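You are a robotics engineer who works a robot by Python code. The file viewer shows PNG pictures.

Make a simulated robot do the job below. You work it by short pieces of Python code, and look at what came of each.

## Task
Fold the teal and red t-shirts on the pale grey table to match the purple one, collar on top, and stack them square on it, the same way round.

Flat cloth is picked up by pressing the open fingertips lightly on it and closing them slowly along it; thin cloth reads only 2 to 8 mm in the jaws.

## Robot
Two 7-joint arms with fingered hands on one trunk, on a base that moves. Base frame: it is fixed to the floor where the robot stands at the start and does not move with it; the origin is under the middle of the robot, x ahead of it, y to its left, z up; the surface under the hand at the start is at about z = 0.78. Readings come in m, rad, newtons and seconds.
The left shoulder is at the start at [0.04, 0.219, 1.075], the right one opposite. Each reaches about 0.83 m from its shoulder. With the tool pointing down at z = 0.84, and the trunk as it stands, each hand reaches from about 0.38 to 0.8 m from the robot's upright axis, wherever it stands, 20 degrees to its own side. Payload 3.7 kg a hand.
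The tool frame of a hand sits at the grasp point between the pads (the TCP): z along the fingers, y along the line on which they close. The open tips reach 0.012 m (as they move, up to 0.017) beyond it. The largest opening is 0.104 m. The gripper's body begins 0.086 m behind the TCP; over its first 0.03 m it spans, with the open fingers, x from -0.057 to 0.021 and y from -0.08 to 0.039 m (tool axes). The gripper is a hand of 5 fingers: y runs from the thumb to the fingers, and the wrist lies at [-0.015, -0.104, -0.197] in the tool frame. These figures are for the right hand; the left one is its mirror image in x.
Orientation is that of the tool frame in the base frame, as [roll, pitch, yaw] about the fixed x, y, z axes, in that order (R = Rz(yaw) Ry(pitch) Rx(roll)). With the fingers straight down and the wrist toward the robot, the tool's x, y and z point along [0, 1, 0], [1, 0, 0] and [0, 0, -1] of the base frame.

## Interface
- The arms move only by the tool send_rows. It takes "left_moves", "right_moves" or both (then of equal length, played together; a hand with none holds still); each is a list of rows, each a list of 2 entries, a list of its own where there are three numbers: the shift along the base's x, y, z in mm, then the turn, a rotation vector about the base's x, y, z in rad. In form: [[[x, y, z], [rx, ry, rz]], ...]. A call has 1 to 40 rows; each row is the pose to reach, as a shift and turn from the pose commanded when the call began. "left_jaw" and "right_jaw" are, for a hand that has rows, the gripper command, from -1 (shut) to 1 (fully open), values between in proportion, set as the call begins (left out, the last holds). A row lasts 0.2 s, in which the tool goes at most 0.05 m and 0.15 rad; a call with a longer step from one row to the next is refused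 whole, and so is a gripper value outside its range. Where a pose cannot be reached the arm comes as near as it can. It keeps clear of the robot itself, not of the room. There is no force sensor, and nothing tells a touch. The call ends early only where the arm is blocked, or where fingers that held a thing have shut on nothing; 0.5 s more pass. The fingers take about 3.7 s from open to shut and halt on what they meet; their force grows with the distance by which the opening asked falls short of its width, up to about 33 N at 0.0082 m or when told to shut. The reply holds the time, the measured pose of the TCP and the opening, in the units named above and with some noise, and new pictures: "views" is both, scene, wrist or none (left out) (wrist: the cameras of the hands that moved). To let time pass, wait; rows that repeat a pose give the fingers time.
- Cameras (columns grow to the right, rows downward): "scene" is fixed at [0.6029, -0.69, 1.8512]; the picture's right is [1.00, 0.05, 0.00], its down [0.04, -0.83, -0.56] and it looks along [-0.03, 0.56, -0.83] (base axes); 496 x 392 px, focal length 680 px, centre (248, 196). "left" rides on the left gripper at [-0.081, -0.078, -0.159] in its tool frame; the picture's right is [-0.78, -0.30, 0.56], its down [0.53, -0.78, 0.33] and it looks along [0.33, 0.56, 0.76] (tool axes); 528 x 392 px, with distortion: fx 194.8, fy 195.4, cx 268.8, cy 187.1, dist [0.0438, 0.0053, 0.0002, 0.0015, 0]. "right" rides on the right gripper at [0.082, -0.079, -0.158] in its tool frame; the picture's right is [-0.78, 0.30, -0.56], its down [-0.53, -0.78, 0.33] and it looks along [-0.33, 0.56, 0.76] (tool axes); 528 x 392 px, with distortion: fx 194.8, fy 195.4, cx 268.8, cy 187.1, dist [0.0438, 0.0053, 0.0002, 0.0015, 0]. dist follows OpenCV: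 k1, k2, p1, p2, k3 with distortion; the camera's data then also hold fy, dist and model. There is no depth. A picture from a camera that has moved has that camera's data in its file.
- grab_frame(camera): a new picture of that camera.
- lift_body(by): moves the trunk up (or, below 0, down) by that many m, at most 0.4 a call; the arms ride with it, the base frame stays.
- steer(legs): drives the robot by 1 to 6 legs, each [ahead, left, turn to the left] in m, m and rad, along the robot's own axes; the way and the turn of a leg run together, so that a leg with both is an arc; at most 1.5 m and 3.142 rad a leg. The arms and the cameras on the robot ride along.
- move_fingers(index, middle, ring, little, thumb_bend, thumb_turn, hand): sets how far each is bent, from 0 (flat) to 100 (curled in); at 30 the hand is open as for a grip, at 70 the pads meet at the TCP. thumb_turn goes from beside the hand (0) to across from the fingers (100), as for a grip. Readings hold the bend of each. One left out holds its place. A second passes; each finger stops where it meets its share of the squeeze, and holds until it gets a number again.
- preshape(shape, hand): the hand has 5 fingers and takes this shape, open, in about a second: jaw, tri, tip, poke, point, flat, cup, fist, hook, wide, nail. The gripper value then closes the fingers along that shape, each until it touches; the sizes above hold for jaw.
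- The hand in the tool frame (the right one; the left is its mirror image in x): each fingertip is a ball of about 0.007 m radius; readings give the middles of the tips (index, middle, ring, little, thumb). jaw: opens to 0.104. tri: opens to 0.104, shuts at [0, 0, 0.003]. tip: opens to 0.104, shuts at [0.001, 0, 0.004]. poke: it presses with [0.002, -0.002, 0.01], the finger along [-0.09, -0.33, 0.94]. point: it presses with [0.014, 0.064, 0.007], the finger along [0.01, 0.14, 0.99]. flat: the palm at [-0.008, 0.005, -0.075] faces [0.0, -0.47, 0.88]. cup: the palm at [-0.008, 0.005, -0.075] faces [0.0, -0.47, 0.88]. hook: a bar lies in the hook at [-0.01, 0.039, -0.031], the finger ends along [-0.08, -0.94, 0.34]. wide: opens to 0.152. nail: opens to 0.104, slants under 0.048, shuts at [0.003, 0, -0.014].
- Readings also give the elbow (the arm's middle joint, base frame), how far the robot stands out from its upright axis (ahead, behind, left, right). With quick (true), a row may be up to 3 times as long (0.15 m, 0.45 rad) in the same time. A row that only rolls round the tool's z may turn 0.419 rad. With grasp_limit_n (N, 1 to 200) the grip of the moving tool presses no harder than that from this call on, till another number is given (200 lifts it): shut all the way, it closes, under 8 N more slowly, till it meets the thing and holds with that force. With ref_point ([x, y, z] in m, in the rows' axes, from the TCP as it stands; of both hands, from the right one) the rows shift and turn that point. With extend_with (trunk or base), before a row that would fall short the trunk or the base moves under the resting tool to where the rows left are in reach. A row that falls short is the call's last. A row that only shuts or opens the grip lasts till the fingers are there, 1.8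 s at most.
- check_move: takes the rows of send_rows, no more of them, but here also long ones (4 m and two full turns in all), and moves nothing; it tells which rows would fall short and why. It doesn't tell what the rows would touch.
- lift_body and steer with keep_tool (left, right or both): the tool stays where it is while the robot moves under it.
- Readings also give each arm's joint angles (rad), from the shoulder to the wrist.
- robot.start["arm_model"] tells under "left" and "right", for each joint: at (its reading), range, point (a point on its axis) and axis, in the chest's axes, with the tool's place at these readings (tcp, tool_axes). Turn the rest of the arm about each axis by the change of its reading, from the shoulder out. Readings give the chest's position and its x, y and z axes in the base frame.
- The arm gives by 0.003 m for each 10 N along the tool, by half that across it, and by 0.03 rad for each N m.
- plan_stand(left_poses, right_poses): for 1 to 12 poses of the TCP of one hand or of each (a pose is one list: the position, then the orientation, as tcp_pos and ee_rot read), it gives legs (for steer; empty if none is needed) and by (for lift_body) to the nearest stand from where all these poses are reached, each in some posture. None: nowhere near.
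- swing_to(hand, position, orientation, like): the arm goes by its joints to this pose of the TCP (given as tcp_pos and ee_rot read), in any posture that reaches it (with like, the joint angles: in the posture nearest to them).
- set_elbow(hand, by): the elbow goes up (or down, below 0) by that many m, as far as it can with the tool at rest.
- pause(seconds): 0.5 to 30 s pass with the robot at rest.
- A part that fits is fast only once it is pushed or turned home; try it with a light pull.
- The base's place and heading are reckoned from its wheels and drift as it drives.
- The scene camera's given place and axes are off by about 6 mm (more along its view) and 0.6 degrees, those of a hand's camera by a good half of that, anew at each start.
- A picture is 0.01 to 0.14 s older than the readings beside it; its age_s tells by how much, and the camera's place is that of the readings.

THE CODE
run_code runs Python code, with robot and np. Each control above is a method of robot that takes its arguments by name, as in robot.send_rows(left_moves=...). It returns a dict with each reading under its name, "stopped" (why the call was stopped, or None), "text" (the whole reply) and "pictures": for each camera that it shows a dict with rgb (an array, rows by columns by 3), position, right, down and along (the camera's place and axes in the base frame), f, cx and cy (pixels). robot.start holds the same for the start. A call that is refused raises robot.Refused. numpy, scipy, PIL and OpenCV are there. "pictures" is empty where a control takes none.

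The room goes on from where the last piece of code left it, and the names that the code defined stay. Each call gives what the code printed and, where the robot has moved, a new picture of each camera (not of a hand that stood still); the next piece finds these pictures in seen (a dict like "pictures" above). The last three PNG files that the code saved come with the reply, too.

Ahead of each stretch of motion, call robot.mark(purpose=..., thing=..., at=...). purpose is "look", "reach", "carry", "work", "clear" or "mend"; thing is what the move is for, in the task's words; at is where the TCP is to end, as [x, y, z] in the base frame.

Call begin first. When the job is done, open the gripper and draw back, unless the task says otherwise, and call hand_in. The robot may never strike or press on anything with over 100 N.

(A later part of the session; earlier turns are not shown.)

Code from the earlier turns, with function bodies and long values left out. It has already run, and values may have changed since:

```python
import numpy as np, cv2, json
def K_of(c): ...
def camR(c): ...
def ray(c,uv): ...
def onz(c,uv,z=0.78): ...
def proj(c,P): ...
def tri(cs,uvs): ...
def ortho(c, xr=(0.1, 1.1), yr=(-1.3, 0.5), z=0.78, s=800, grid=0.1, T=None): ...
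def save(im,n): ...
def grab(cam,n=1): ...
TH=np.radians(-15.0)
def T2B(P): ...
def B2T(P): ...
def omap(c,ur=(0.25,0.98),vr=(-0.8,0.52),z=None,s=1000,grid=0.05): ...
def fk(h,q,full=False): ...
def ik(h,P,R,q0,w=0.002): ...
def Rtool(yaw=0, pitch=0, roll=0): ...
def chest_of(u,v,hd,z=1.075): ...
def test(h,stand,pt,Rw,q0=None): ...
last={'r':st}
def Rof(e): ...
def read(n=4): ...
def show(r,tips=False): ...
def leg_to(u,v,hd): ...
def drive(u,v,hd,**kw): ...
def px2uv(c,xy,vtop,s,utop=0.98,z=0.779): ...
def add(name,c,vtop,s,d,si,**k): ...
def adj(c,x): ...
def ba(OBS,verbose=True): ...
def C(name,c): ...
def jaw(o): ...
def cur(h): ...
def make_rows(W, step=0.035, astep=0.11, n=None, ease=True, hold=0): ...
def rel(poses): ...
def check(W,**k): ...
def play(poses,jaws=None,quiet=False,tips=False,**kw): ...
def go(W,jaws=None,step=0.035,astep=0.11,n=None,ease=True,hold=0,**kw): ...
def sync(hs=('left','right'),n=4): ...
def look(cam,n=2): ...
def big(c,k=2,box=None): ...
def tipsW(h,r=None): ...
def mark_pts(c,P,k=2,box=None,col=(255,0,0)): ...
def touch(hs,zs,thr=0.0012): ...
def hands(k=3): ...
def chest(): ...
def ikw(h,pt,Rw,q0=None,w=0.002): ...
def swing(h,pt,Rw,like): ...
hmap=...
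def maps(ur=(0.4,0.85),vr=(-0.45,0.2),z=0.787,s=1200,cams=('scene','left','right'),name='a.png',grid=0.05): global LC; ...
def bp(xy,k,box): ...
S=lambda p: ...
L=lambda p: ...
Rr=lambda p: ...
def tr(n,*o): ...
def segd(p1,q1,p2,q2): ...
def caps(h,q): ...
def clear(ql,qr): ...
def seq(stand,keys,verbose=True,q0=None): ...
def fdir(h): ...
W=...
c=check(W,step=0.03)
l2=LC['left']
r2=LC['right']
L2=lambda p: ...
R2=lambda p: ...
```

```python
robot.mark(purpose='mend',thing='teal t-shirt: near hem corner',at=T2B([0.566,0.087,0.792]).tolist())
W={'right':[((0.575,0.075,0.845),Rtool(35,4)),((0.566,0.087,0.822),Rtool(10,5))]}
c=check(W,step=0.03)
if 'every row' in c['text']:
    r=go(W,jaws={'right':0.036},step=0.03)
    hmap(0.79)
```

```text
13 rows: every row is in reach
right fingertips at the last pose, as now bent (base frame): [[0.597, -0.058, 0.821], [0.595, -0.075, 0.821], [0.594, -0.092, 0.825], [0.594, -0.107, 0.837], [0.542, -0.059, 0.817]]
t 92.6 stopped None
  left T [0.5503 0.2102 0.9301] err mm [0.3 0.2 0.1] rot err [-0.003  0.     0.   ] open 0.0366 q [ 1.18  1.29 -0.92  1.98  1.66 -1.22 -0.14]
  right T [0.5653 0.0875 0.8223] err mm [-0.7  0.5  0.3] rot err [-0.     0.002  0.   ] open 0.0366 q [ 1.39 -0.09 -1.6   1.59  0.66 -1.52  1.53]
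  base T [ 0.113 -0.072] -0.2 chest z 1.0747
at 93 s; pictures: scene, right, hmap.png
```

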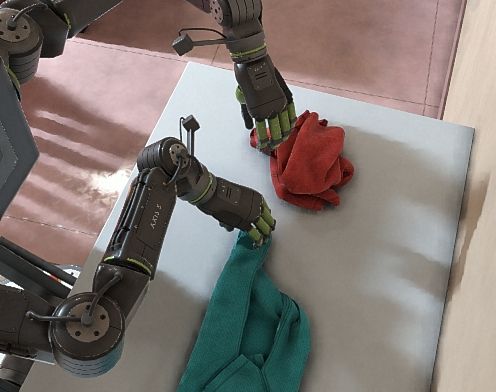

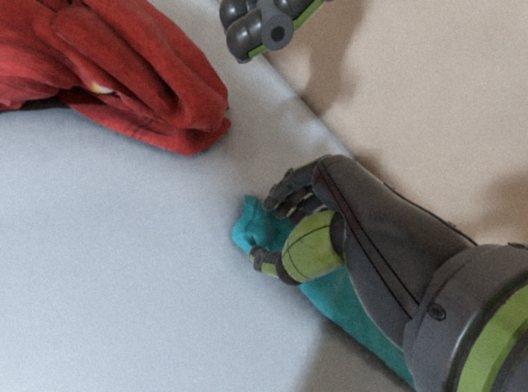

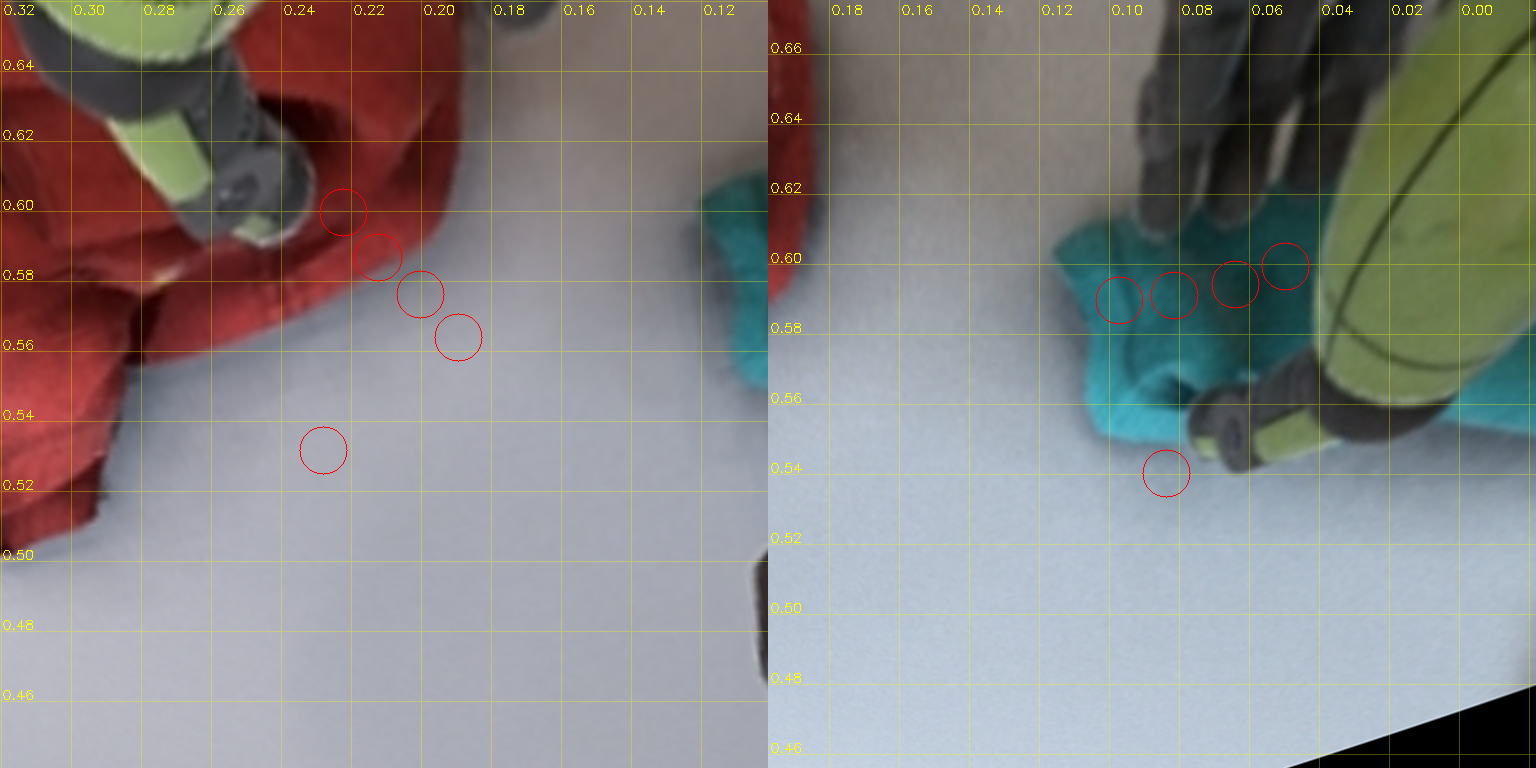

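```python
r=go({'right':[((0.566,0.085,0.790),None)]},n=3,hold=1)
r=go({'right':[(cur('right')+0.012*fdir('right')+[0,0,0.001],Rtool(10,3))]},jaws={'right':0},n=6,ease=False,hold=2,tips=True)
r=go({'right':[((0.578,0.078,0.83),None)]},step=0.02)
hands()
```

```text
t 93.8 stopped None
  left T [0.5499 0.21   0.9303] err mm [-0.1 -0.   0.3] rot err [-0.001 -0.001  0.   ] open 0.0366 q [ 1.18  1.29 -0.92  1.98  1.66 -1.22 -0.14]
  right T [0.5648 0.0858 0.7924] err mm [-1.2  0.8  2.4] rot err [0.001 0.002 0.003] open 0.037 q [ 1.32 -0.08 -1.63  1.57  0.59 -1.48  1.53]
  base T [ 0.113 -0.072] -0.2 chest z 1.0743
t 95.8 stopped None
  left T [0.5501 0.2101 0.9301] err mm [0.1 0.1 0.1] rot err [-0.003  0.     0.   ] open 0.0366 q [ 1.18  1.29 -0.92  1.98  1.66 -1.22 -0.14]
     bend [56.0, 56.0, 56.0, 56.0, 56.0, 100.0] tips [[-0.0053, 0.0245, 0.004], [0.0111, 0.0256, 0.0037], [0.0271, 0.0246, 0.0003], [0.0431, 0.0266, -0.012], [-0.0007, -0.0257, 0.0034]]
  right T [0.5778 0.0876 0.7931] err mm [0.  0.6 2.1] rot err [-0.003  0.001 -0.004] open 0.0 q [ 1.33 -0.1  -1.6   1.5   0.63 -1.46  1.48]
     bend [70.0, 70.0, 71.0, 72.0, 70.0, 100.0] tips [[0.0061, 0.0038, 0.0031], [-0.0113, 0.0038, 0.0052], [-0.0281, 0.0014, 0.0008], [-0.0424, 0.0024, -0.0119], [-0.0004, -0.012, 0.0037]]
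  base T [ 0.113 -0.072] -0.2 chest z 1.0742
t 97.1 stopped None
  left T [0.5502 0.2101 0.9301] err mm [0.2 0.1 0.1] rot err [-0.003  0.     0.   ] open 0.0366 q [ 1.18  1.29 -0.92  1.98  1.66 -1.22 -0.14]
  right T [0.5774 0.0791 0.8307] err mm [-0.6  1.1  0.7] rot err [-0.003  0.001 -0.004] open 0.0 q [ 1.38 -0.07 -1.54  1.56  0.68 -1.53  1.45]
  base T [ 0.113 -0.072] -0.2 chest z 1.0745
at 97 s; pictures: scene, right, hands.png
```

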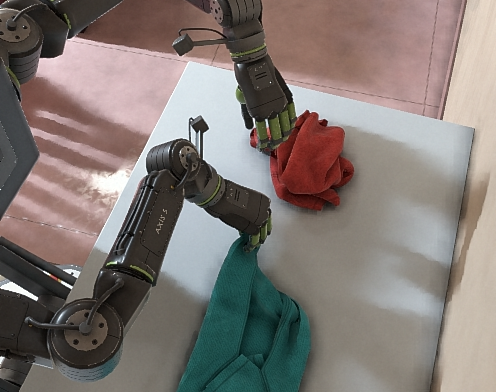

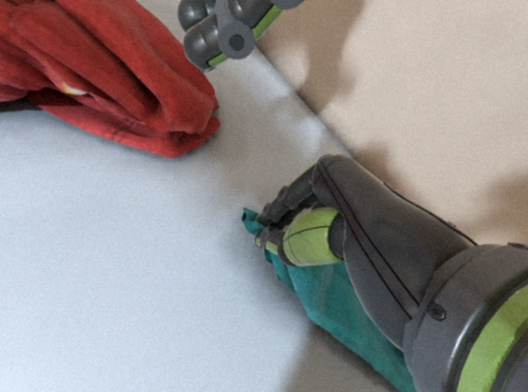

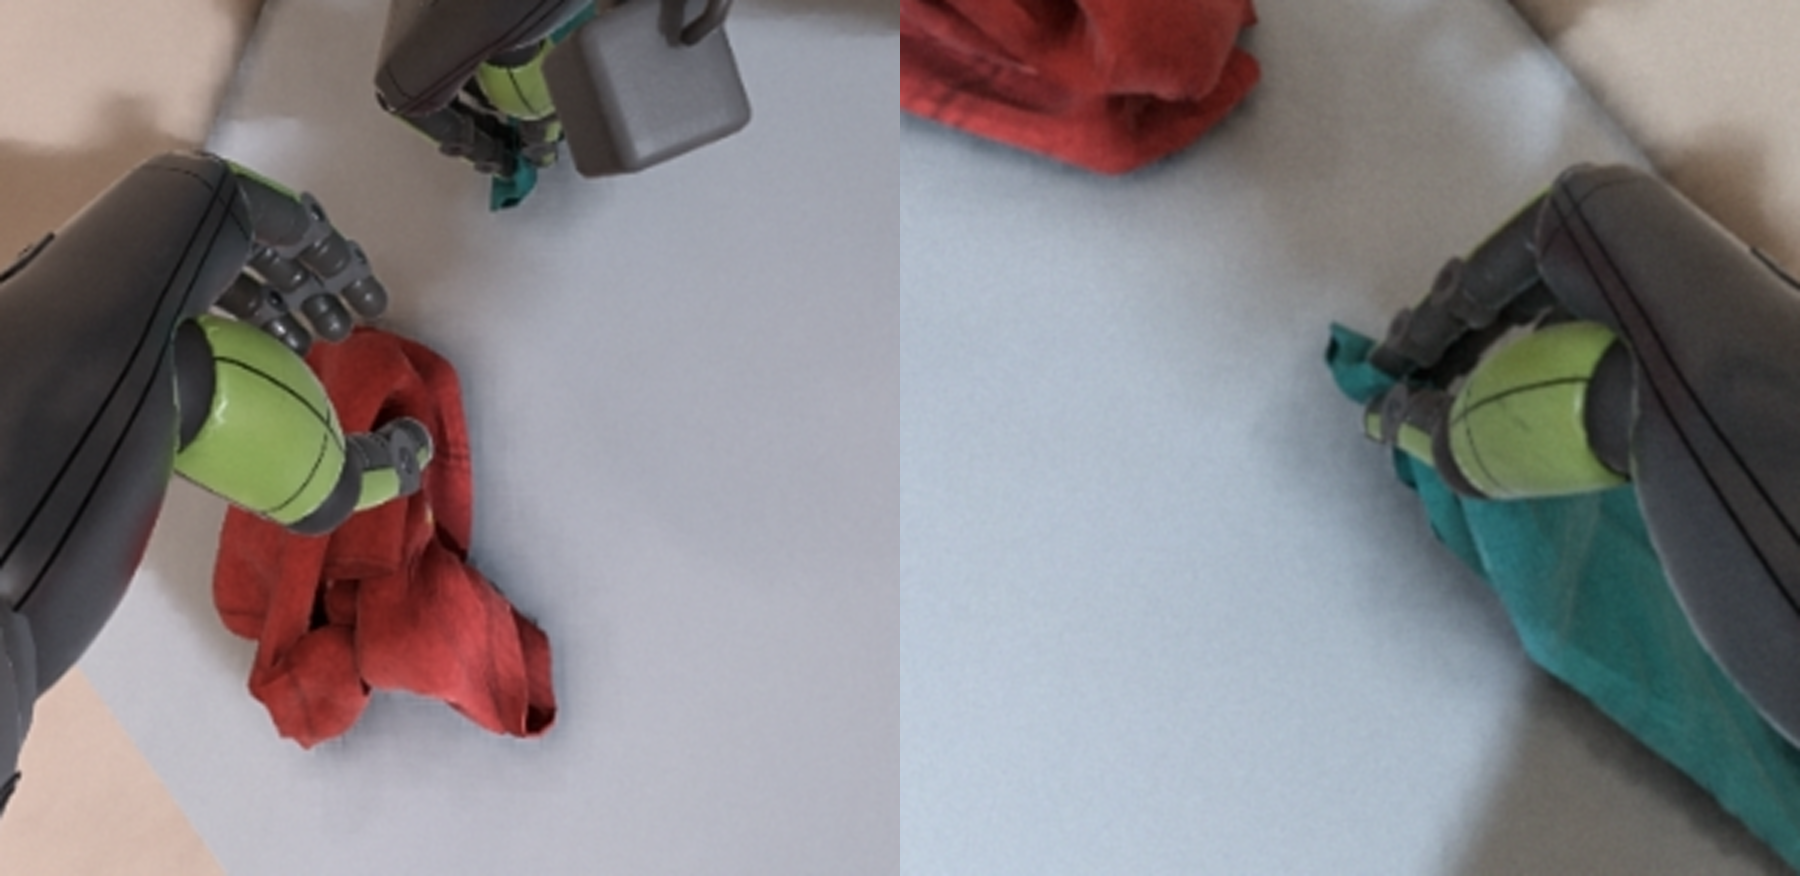

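```python
W={'right':[((0.578,0.0,0.895),None),((0.578,-0.125,0.925),None)],'left':[((0.57,0.19,0.92),Rtool(-55,0)),((0.60,0.09,0.88),Rtool(-70,2))]}
c=check(W,step=0.03)
if 'every row' in c['text']:
    r=go(W,step=0.03)
    hands(); maps(vr=(-0.3,0.2),ur=(0.45,0.8),s=1700)
```

```text
10 rows: every row is in reach
left fingertips at the last pose, as now bent (base frame): [[0.599, -0.094, 0.877], [0.616, -0.092, 0.877], [0.632, -0.091, 0.881], [0.648, -0.091, 0.893], [0.601, -0.042, 0.876]]
right fingertips at the last pose, as now bent (base frame): [[0.532, -0.264, 0.92], [0.53, -0.281, 0.919], [0.525, -0.298, 0.924], [0.524, -0.313, 0.937], [0.515, -0.269, 0.921]]
t 100.2 stopped None
  left T [0.5996 0.0901 0.8799] err mm [-0.4  0.1 -0.1] rot err [0.002 0.003 0.004] open 0.0366 q [ 1.19  0.88 -1.03  1.73  1.66 -1.23 -0.47]
  right T [ 0.5778 -0.1246  0.9249] err mm [-0.2  0.4 -0.1] rot err [-0.006  0.003 -0.006] open 0.0 q [ 1.5   0.56 -1.33  2.08  0.94 -1.59  1.26]
  base T [ 0.113 -0.072] -0.2 chest z 1.0723
at 100 s; pictures: scene, right, left, hands.png, a.png
```

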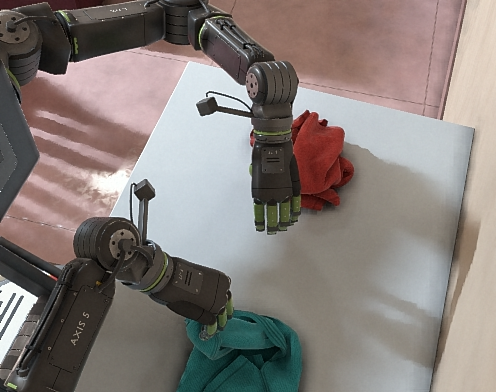

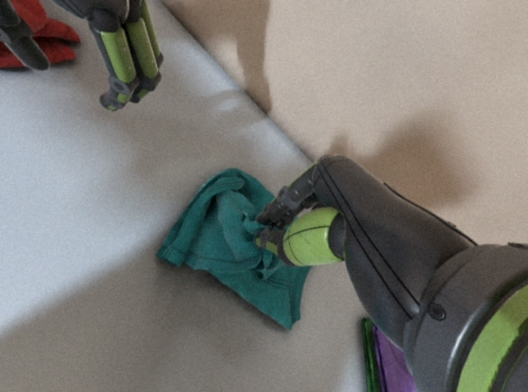

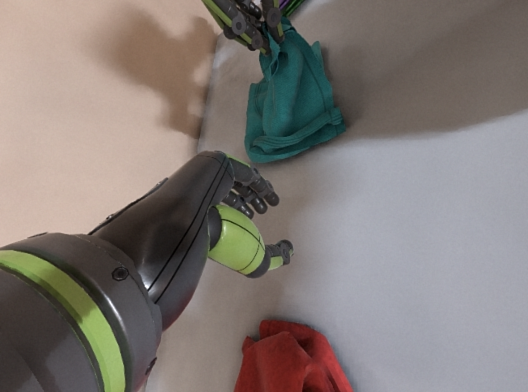

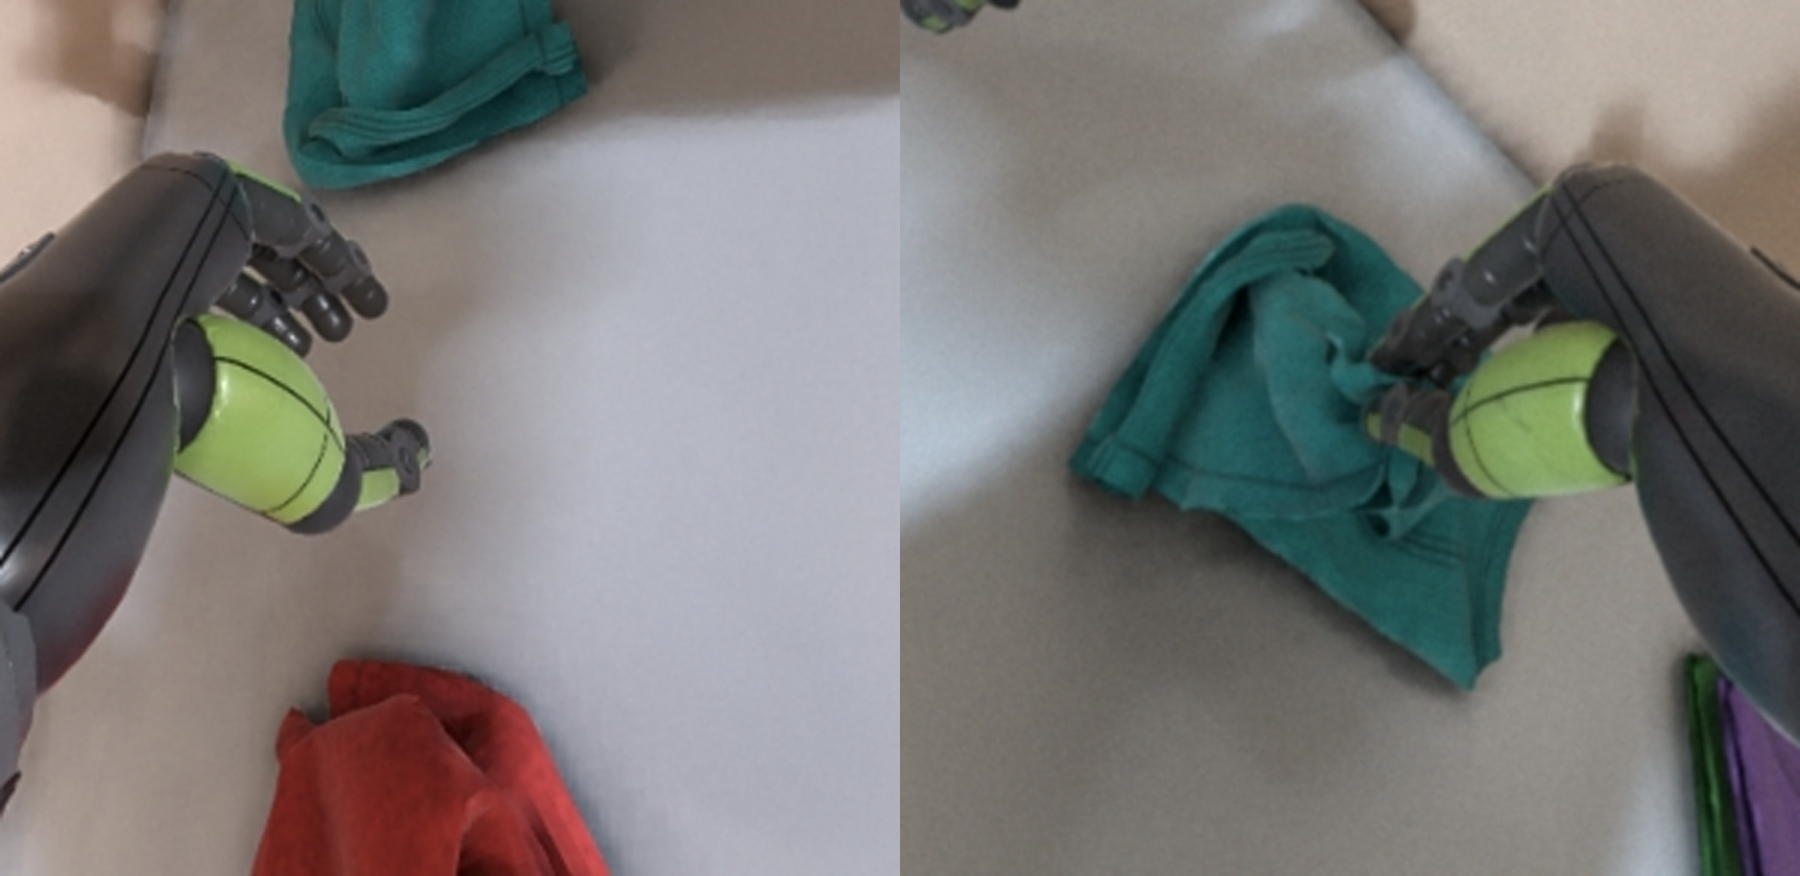

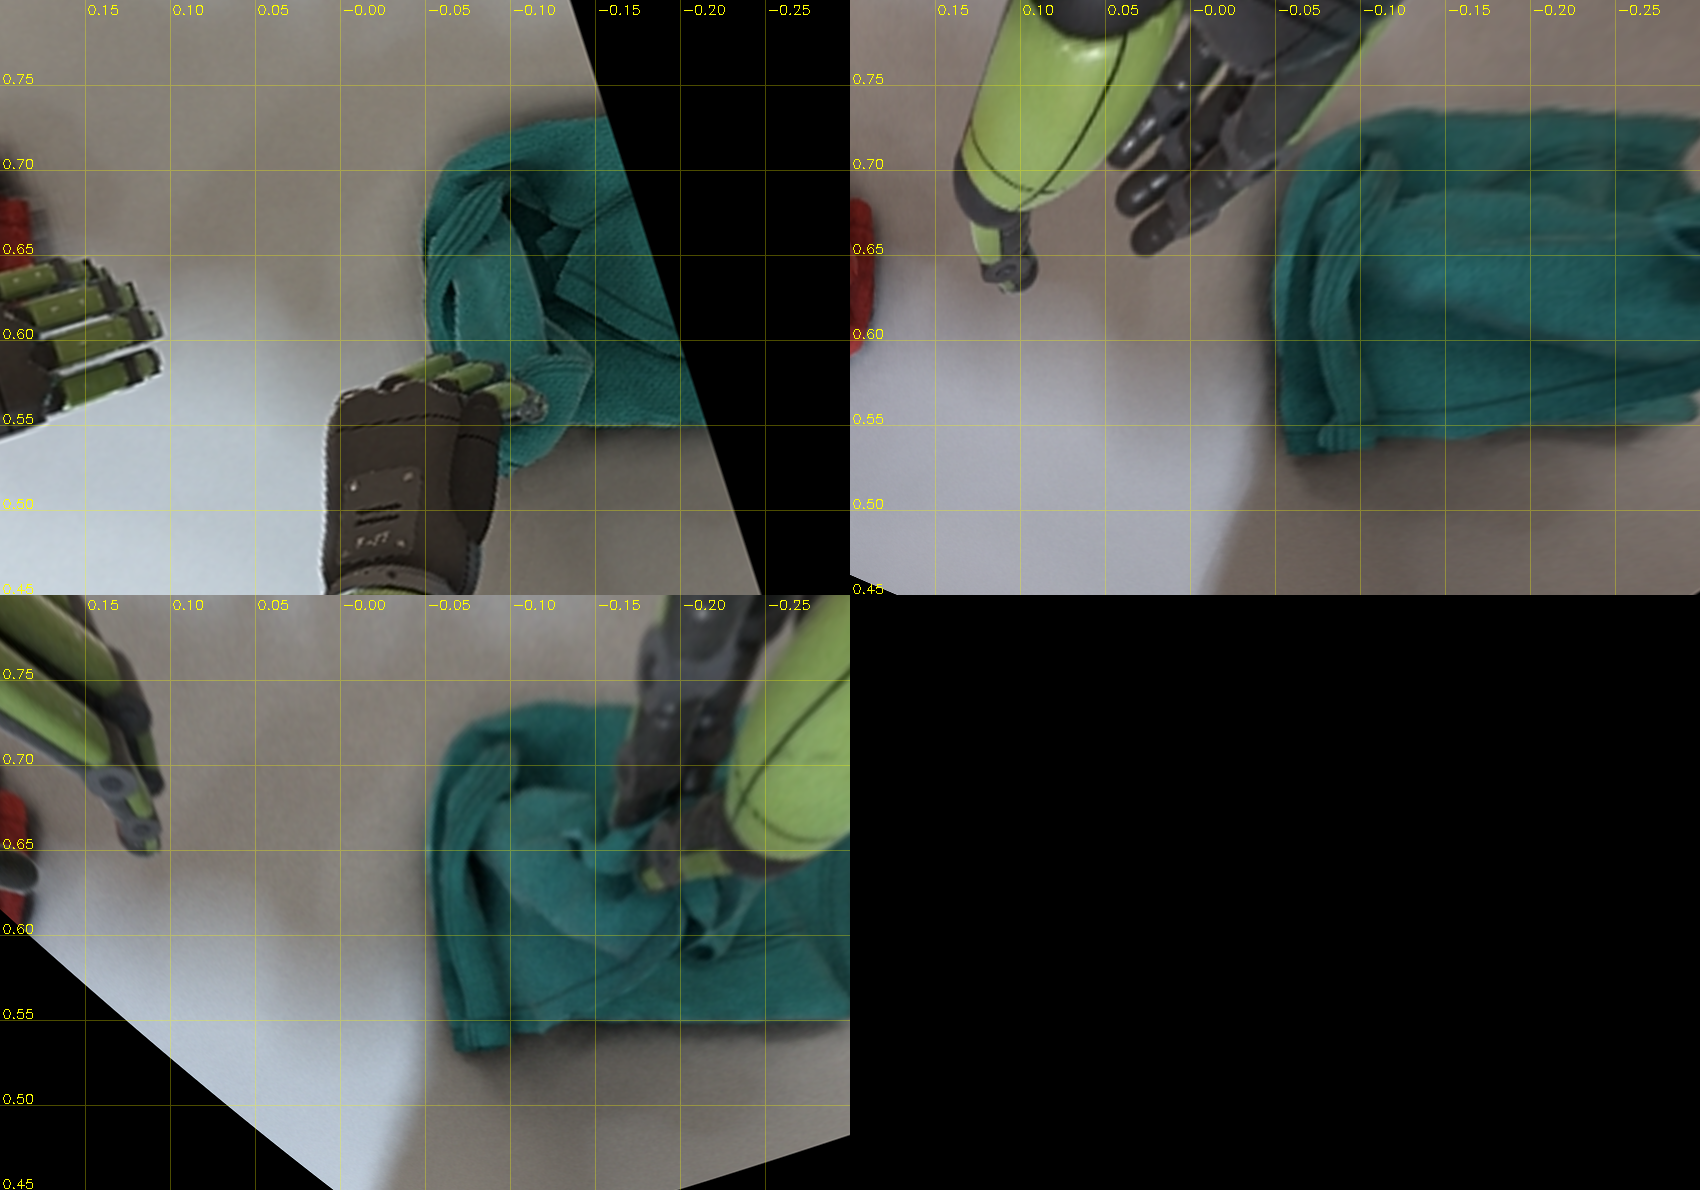

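```python
def here():
    r=last['r']; x,y,a=r['robot x, y, heading']; p=B2T([x,y,0]); return (p[0],p[1],np.degrees(a-TH),r['chest position'][2])
keys=[[((0.548,-0.072,0.79),(-40,4)),((0.578,-0.20,0.862),(30,3))],
      [((0.58,-0.06,0.86),(-55,4)),((0.578,-0.19,0.88),(30,3))],
      [((0.66,-0.07,0.90),(-75,4)),((0.578,-0.15,0.91),(40,3))],
      [((0.715,-0.11,0.93),(-85,4)),((0.578,-0.12,0.93),(40,3))],
      [((0.72,-0.22,0.89),(-80,4)),((0.578,-0.22,0.89),(40,3))],
      [((0.72,-0.29,0.83),(-70,10)),((0.578,-0.29,0.83),(40,3))]]
print(seq(here(),keys))
print(seq((0.12,-0.17,-5,1.075),keys))
```

```text
l e=0 q=[ 0.8  0.5 -1.1  2.   0.6 -1.3  0.6] el=[0.37 0.28 0.89] r e=0 q=[ 1.3  0.9 -1.4  2.1  1.  -1.1  0.7] el=[ 0.35 -0.53  1.03] clr=73 cam-cam
 l e=0 q=[ 1.   0.5 -0.9  1.9  1.  -1.3  0.2] el=[0.4  0.28 0.93] r e=0 q=[ 1.4  0.9 -1.3  2.1  1.  -1.2  0.7] el=[ 0.36 -0.52  1.04] clr=65 fing-fing
 l e=0 q=[ 1.2  0.3 -0.8  1.3  1.4 -1.4 -0.5] el=[0.44 0.22 0.97] r e=0 q=[ 1.4  0.8 -1.3  2.   1.2 -1.2  0.6] el=[ 0.39 -0.5   1.05] clr=37 fing-fing
 l e=0 q=[ 1.4  0.  -0.8  0.7  1.4 -1.5 -0.9] el=[0.47 0.13 1.04] r e=0 q=[ 1.5  0.7 -1.3  2.   1.2 -1.2  0.6] el=[ 0.41 -0.48  1.06] clr=51 palm-fing
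 l e=3 q=[ 1.5 -0.4 -0.9  0.2  1.5 -1.2 -1. ] el=[0.44 0.02 1.07] r e=0 q=[ 1.4  1.  -1.3  2.1  1.3 -1.1  0.4] el=[ 0.34 -0.55  1.04] clr=51 palm-fing
 l e=8 q=[ 1.4 -0.4 -1.5  0.3  2.  -0.8 -0.8] el=[0.44 0.02 1.03] r e=0 q=[ 1.2  1.2 -1.4  2.   1.3 -0.9  0.2] el=[ 0.29 -0.57  1.03] clr=44 palm-fing
(np.float64(0.008033659582475684), np.float64(0.037498529627224914))
 l e=0 q=[ 0.7  0.9 -0.9  2.2  0.8 -1.1  0.5] el=[0.34 0.27 0.93] r e=0 q=[ 1.4  0.5 -1.4  2.   0.9 -1.2  0.9] el=[ 0.41 -0.55  1.02] clr=73 cam-cam
 l e=0 q=[ 0.9  0.9 -0.8  2.1  1.2 -1.2  0.1] el=[0.36 0.27 0.96] r e=0 q=[ 1.4  0.5 -1.4  2.   0.9 -1.3  0.9] el=[ 0.41 -0.54  1.03] clr=65 fing-fing
 l e=0 q=[ 1.1  0.7 -0.8  1.5  1.5 -1.4 -0.5] el=[0.43 0.21 0.97] r e=0 q=[ 1.5  0.4 -1.4  1.9  1.1 -1.2  0.7] el=[ 0.43 -0.51  1.05] clr=37 fing-fing
 l e=0 q=[ 1.3  0.4 -0.8  1.1  1.6 -1.5 -0.8] el=[0.48 0.13 1.01] r e=0 q=[ 1.5  0.3 -1.3  1.8  1.1 -1.3  0.8] el=[ 0.44 -0.49  1.06] clr=51 palm-fing
 l e=0 q=[ 1.3  0.2 -0.9  1.   1.4 -1.3 -0.7] el=[0.49 0.06 1.  ] r e=0 q=[ 1.4  0.6 -1.4  2.   1.1 -1.1  0.6] el=[ 0.39 -0.58  1.04] clr=54 palm-fing
 l e=0 q=[ 1.1  0.1 -0.9  1.   1.3 -1.  -0.5] el=[0.47 0.04 0.96] r e=0 q=[ 1.3  0.8 -1.4  2.   1.1 -1.   0.5] el=[ 0.34 -0.62  1.01] clr=45 cam-palm
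(np.float64(6.820914228485298e-05), np.float64(0.03749988986992264))
at 100 s; pictures: none, as the robot has not moved
```

```python
robot.mark(purpose='mend',thing='teal t-shirt: far hem corner',at=T2B([0.546,-0.068,0.79]).tolist())
W={'right':[((0.578,-0.165,0.90),Rtool(20,3)),((0.578,-0.197,0.862),Rtool(30,3))],'left':[((0.565,-0.01,0.85),Rtool(-52,3)),((0.546,-0.066,0.822),Rtool(-42,5))]}
c=check(W,step=0.028)
if 'every row' in c['text']:
    r=go(W,step=0.028)
    hmap(0.79)
```

```text
8 rows: every row is in reach
left fingertips at the last pose, as now bent (base frame): [[0.519, -0.229, 0.82], [0.533, -0.22, 0.82], [0.547, -0.211, 0.824], [0.56, -0.203, 0.836], [0.496, -0.183, 0.816]]
right fingertips at the last pose, as now bent (base frame): [[0.511, -0.332, 0.857], [0.515, -0.348, 0.855], [0.516, -0.366, 0.861], [0.52, -0.38, 0.874], [0.497, -0.342, 0.858]]
t 103.0 stopped None
  left T [ 0.5464 -0.0658  0.8211] err mm [ 0.4  0.2 -0.9] rot err [ 0.001 -0.002 -0.002] open 0.0366 q [ 1.07  0.58 -1.23  2.09  0.77 -1.22  0.69]
  right T [ 0.5782 -0.1962  0.8623] err mm [0.2 0.8 0.3] rot err [ 0.004 -0.004 -0.004] open 0.0 q [ 1.34  0.91 -1.36  2.12  1.   -1.12  0.76]
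  base T [ 0.113 -0.072] -0.2 chest z 1.0731
at 103 s; pictures: scene, right, left, hmap.png
```

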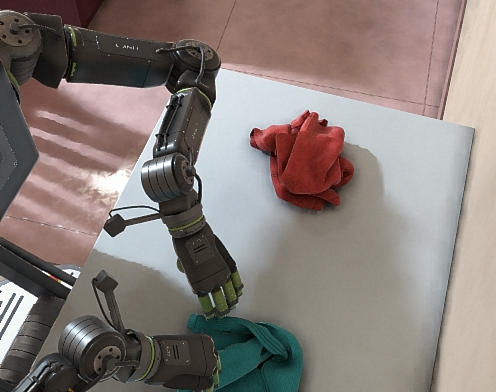

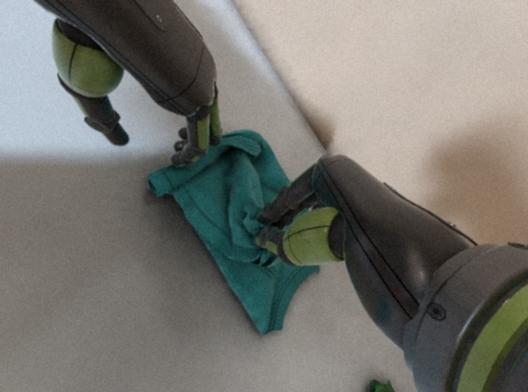

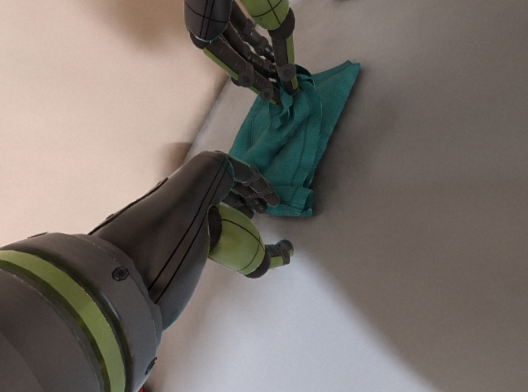

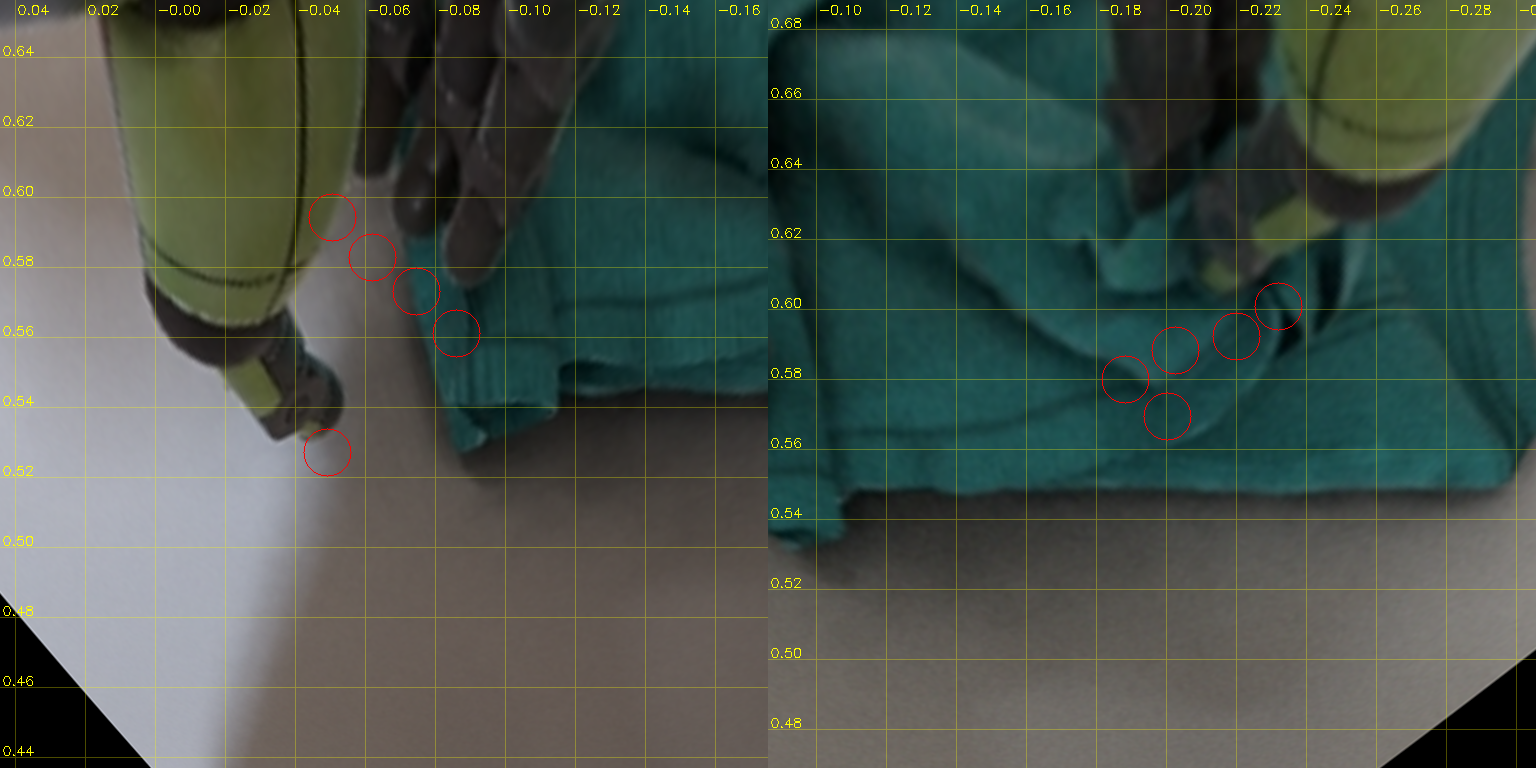

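```python
r=go({'left':[((0.545,-0.090,0.812),Rtool(-50,12)),((0.545,-0.092,0.793),Rtool(-50,12))]},step=0.015,hold=1)
r=go({'left':[(cur('left')+0.015*fdir('left')+[0,0,0.001],Rtool(-50,10))]},jaws={'left':0},n=6,ease=False,hold=2,tips=True)
r=go({'left':[((0.556,-0.09,0.82),None),((0.575,-0.072,0.845),Rtool(-58,6))],'right':[((0.578,-0.192,0.868),None),((0.578,-0.182,0.88),None)]},step=0.02)
hands(); save(big(grab('scene',2),5,(130,250,330,392)),'a.png')
```

```text
t 104.2 stopped None
  left T [ 0.5447 -0.0918  0.795 ] err mm [-0.3  0.2  2. ] rot err [-0.004 -0.003 -0.001] open 0.0366 q [ 0.97  0.59 -1.26  2.05  0.68 -0.99  0.56]
  right T [ 0.5778 -0.196   0.8624] err mm [-0.2  1.   0.4] rot err [ 0.004 -0.004 -0.004] open 0.0 q [ 1.34  0.91 -1.36  2.12  1.   -1.12  0.76]
  base T [ 0.113 -0.072] -0.1 chest z 1.0732
t 106.4 stopped None
  left T [ 0.5547 -0.1027  0.7945] err mm [0.3 0.5 0.5] rot err [-0.003 -0.005 -0.001] open 0.0 q [ 1.    0.53 -1.27  1.99  0.72 -1.02  0.55]
     bend [69.0, 71.0, 72.0, 72.0, 70.0, 100.0] tips [[-0.0068, 0.0031, 0.0041], [0.0107, 0.0009, 0.0035], [0.0266, 0.001, 0.0001], [0.0433, 0.0018, -0.0114], [0.0014, -0.0086, 0.0037]]
  right T [ 0.578  -0.1962  0.8623] err mm [-0.   0.8  0.3] rot err [ 0.004 -0.004 -0.006] open 0.0 q [ 1.34  0.91 -1.36  2.12  1.   -1.12  0.76]
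     bend [69.0, 69.0, 71.0, 72.0, 70.0, 100.0] tips [[0.0059, 0.005, 0.0045], [-0.0104, 0.005, 0.0055], [-0.0275, 0.0, 0.0015], [-0.0424, 0.0024, -0.0119], [0.001, -0.0101, 0.0028]]
  base T [ 0.113 -0.072] -0.2 chest z 1.0731
t 108.1 stopped None
  left T [ 0.5754 -0.0713  0.8449] err mm [ 0.4  0.7 -0.1] rot err [-0.001  0.002  0.   ] open 0.0 q [ 1.18  0.59 -1.23  1.91  1.13 -1.04  0.25]
  right T [ 0.5775 -0.1815  0.8803] err mm [-0.5  0.5  0.3] rot err [ 0.004 -0.004 -0.004] open 0.0 q [ 1.37  0.86 -1.35  2.12  1.02 -1.18  0.78]
  base T [ 0.113 -0.072] -0.2 chest z 1.0745
at 109 s; pictures: scene, right, left, hands.png, a.png
```

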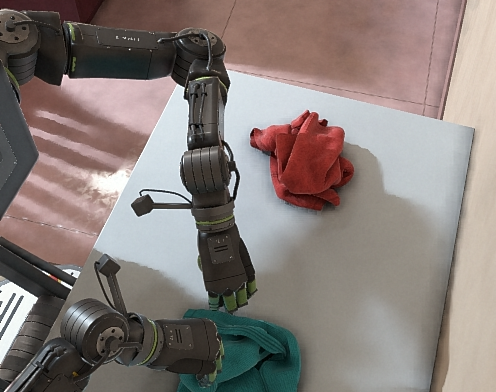

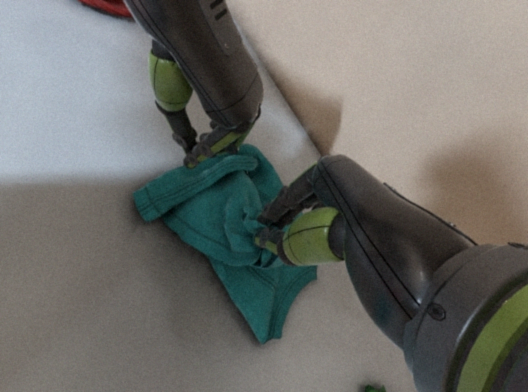

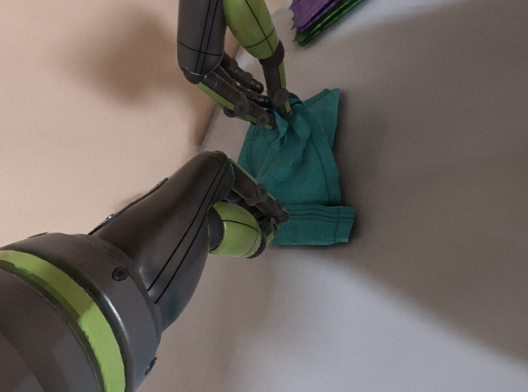

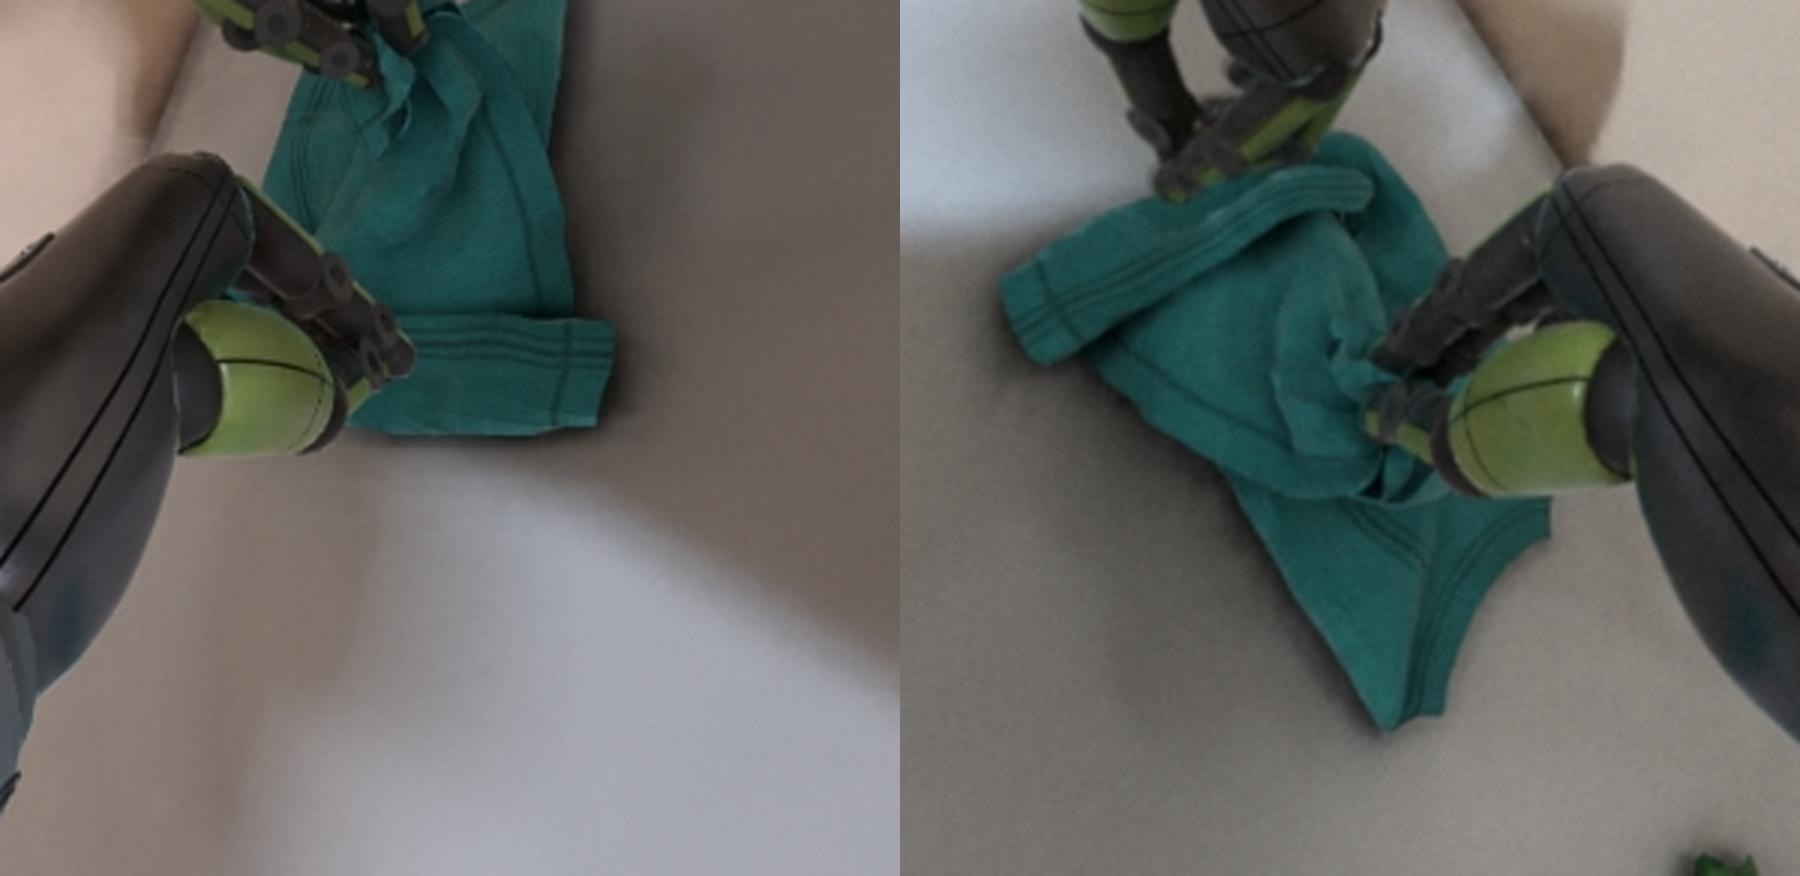

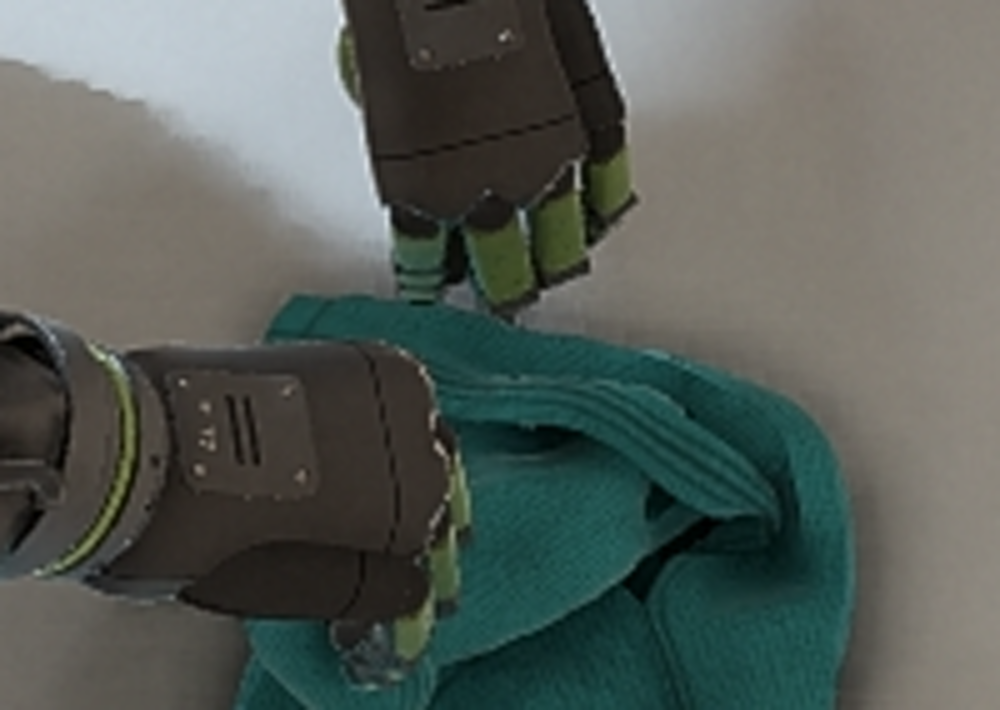

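```python
maps(vr=(-0.3,0.05),ur=(0.44,0.78),s=2200,cams=('left','right'),z=0.787,grid=0.02)
```

```text
at 109 s; pictures: a.png
```

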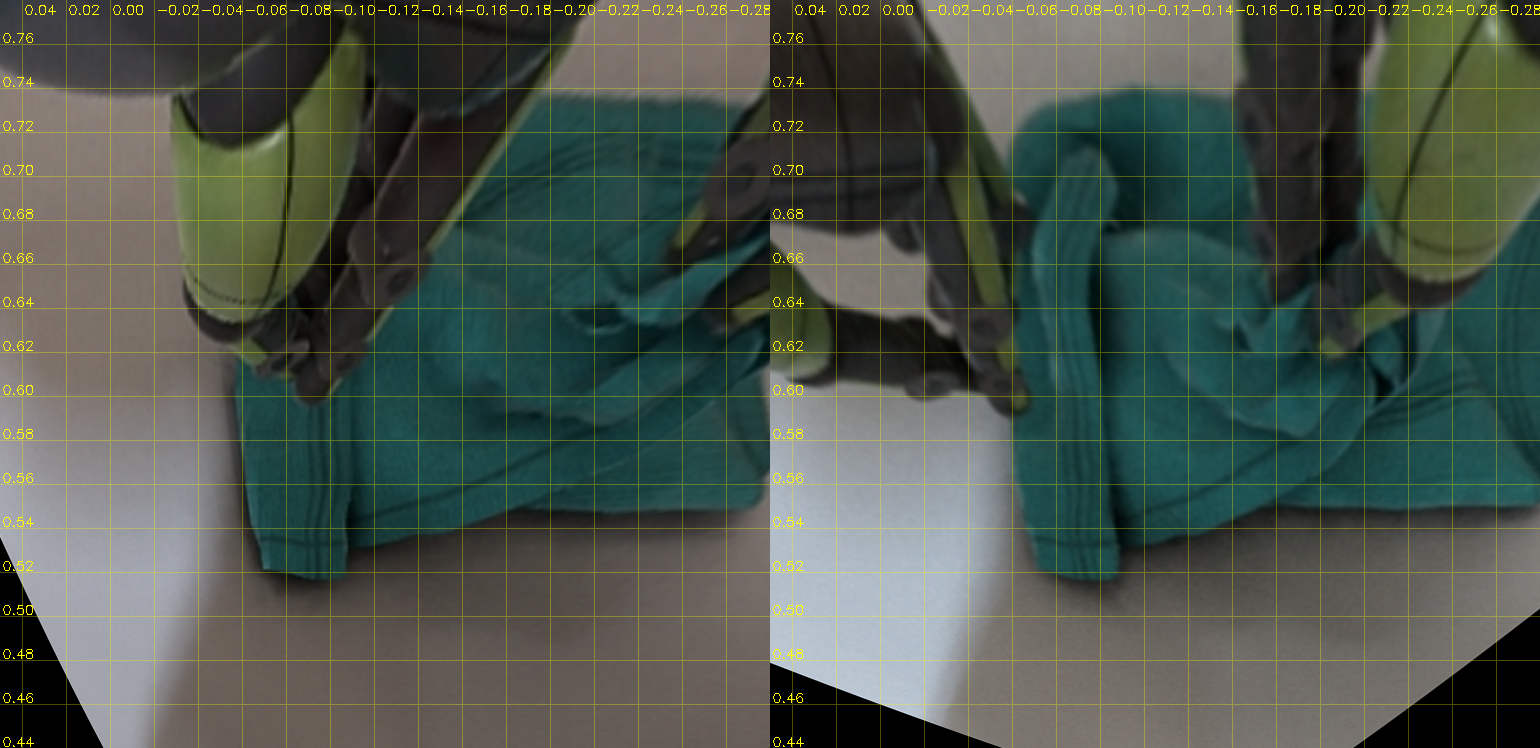

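```python
r=go({'left':[((0.550,-0.076,0.825),Rtool(-58,5)),((0.546,-0.078,0.812),Rtool(-58,4))]},jaws={'left':0.04},n=7,quiet=True)
r=go({'left':[((0.546,-0.078,0.788),None)]},n=3,hold=1)
hmap(0.785)
```

```text
t 112.1 stopped None
  left T [ 0.546  -0.0779  0.7913] err mm [-0.   0.1  3.3] rot err [-0.003 -0.004  0.   ] open 0.0399 q [ 1.07  0.58 -1.3   1.96  0.97 -1.01  0.32]
  right T [ 0.5777 -0.1808  0.8806] err mm [-0.3  1.2  0.6] rot err [ 0.003 -0.005 -0.006] open 0.0 q [ 1.37  0.86 -1.35  2.11  1.02 -1.18  0.78]
  base T [ 0.113 -0.072] -0.2 chest z 1.0745
at 112 s; pictures: scene, left, hmap.png
```

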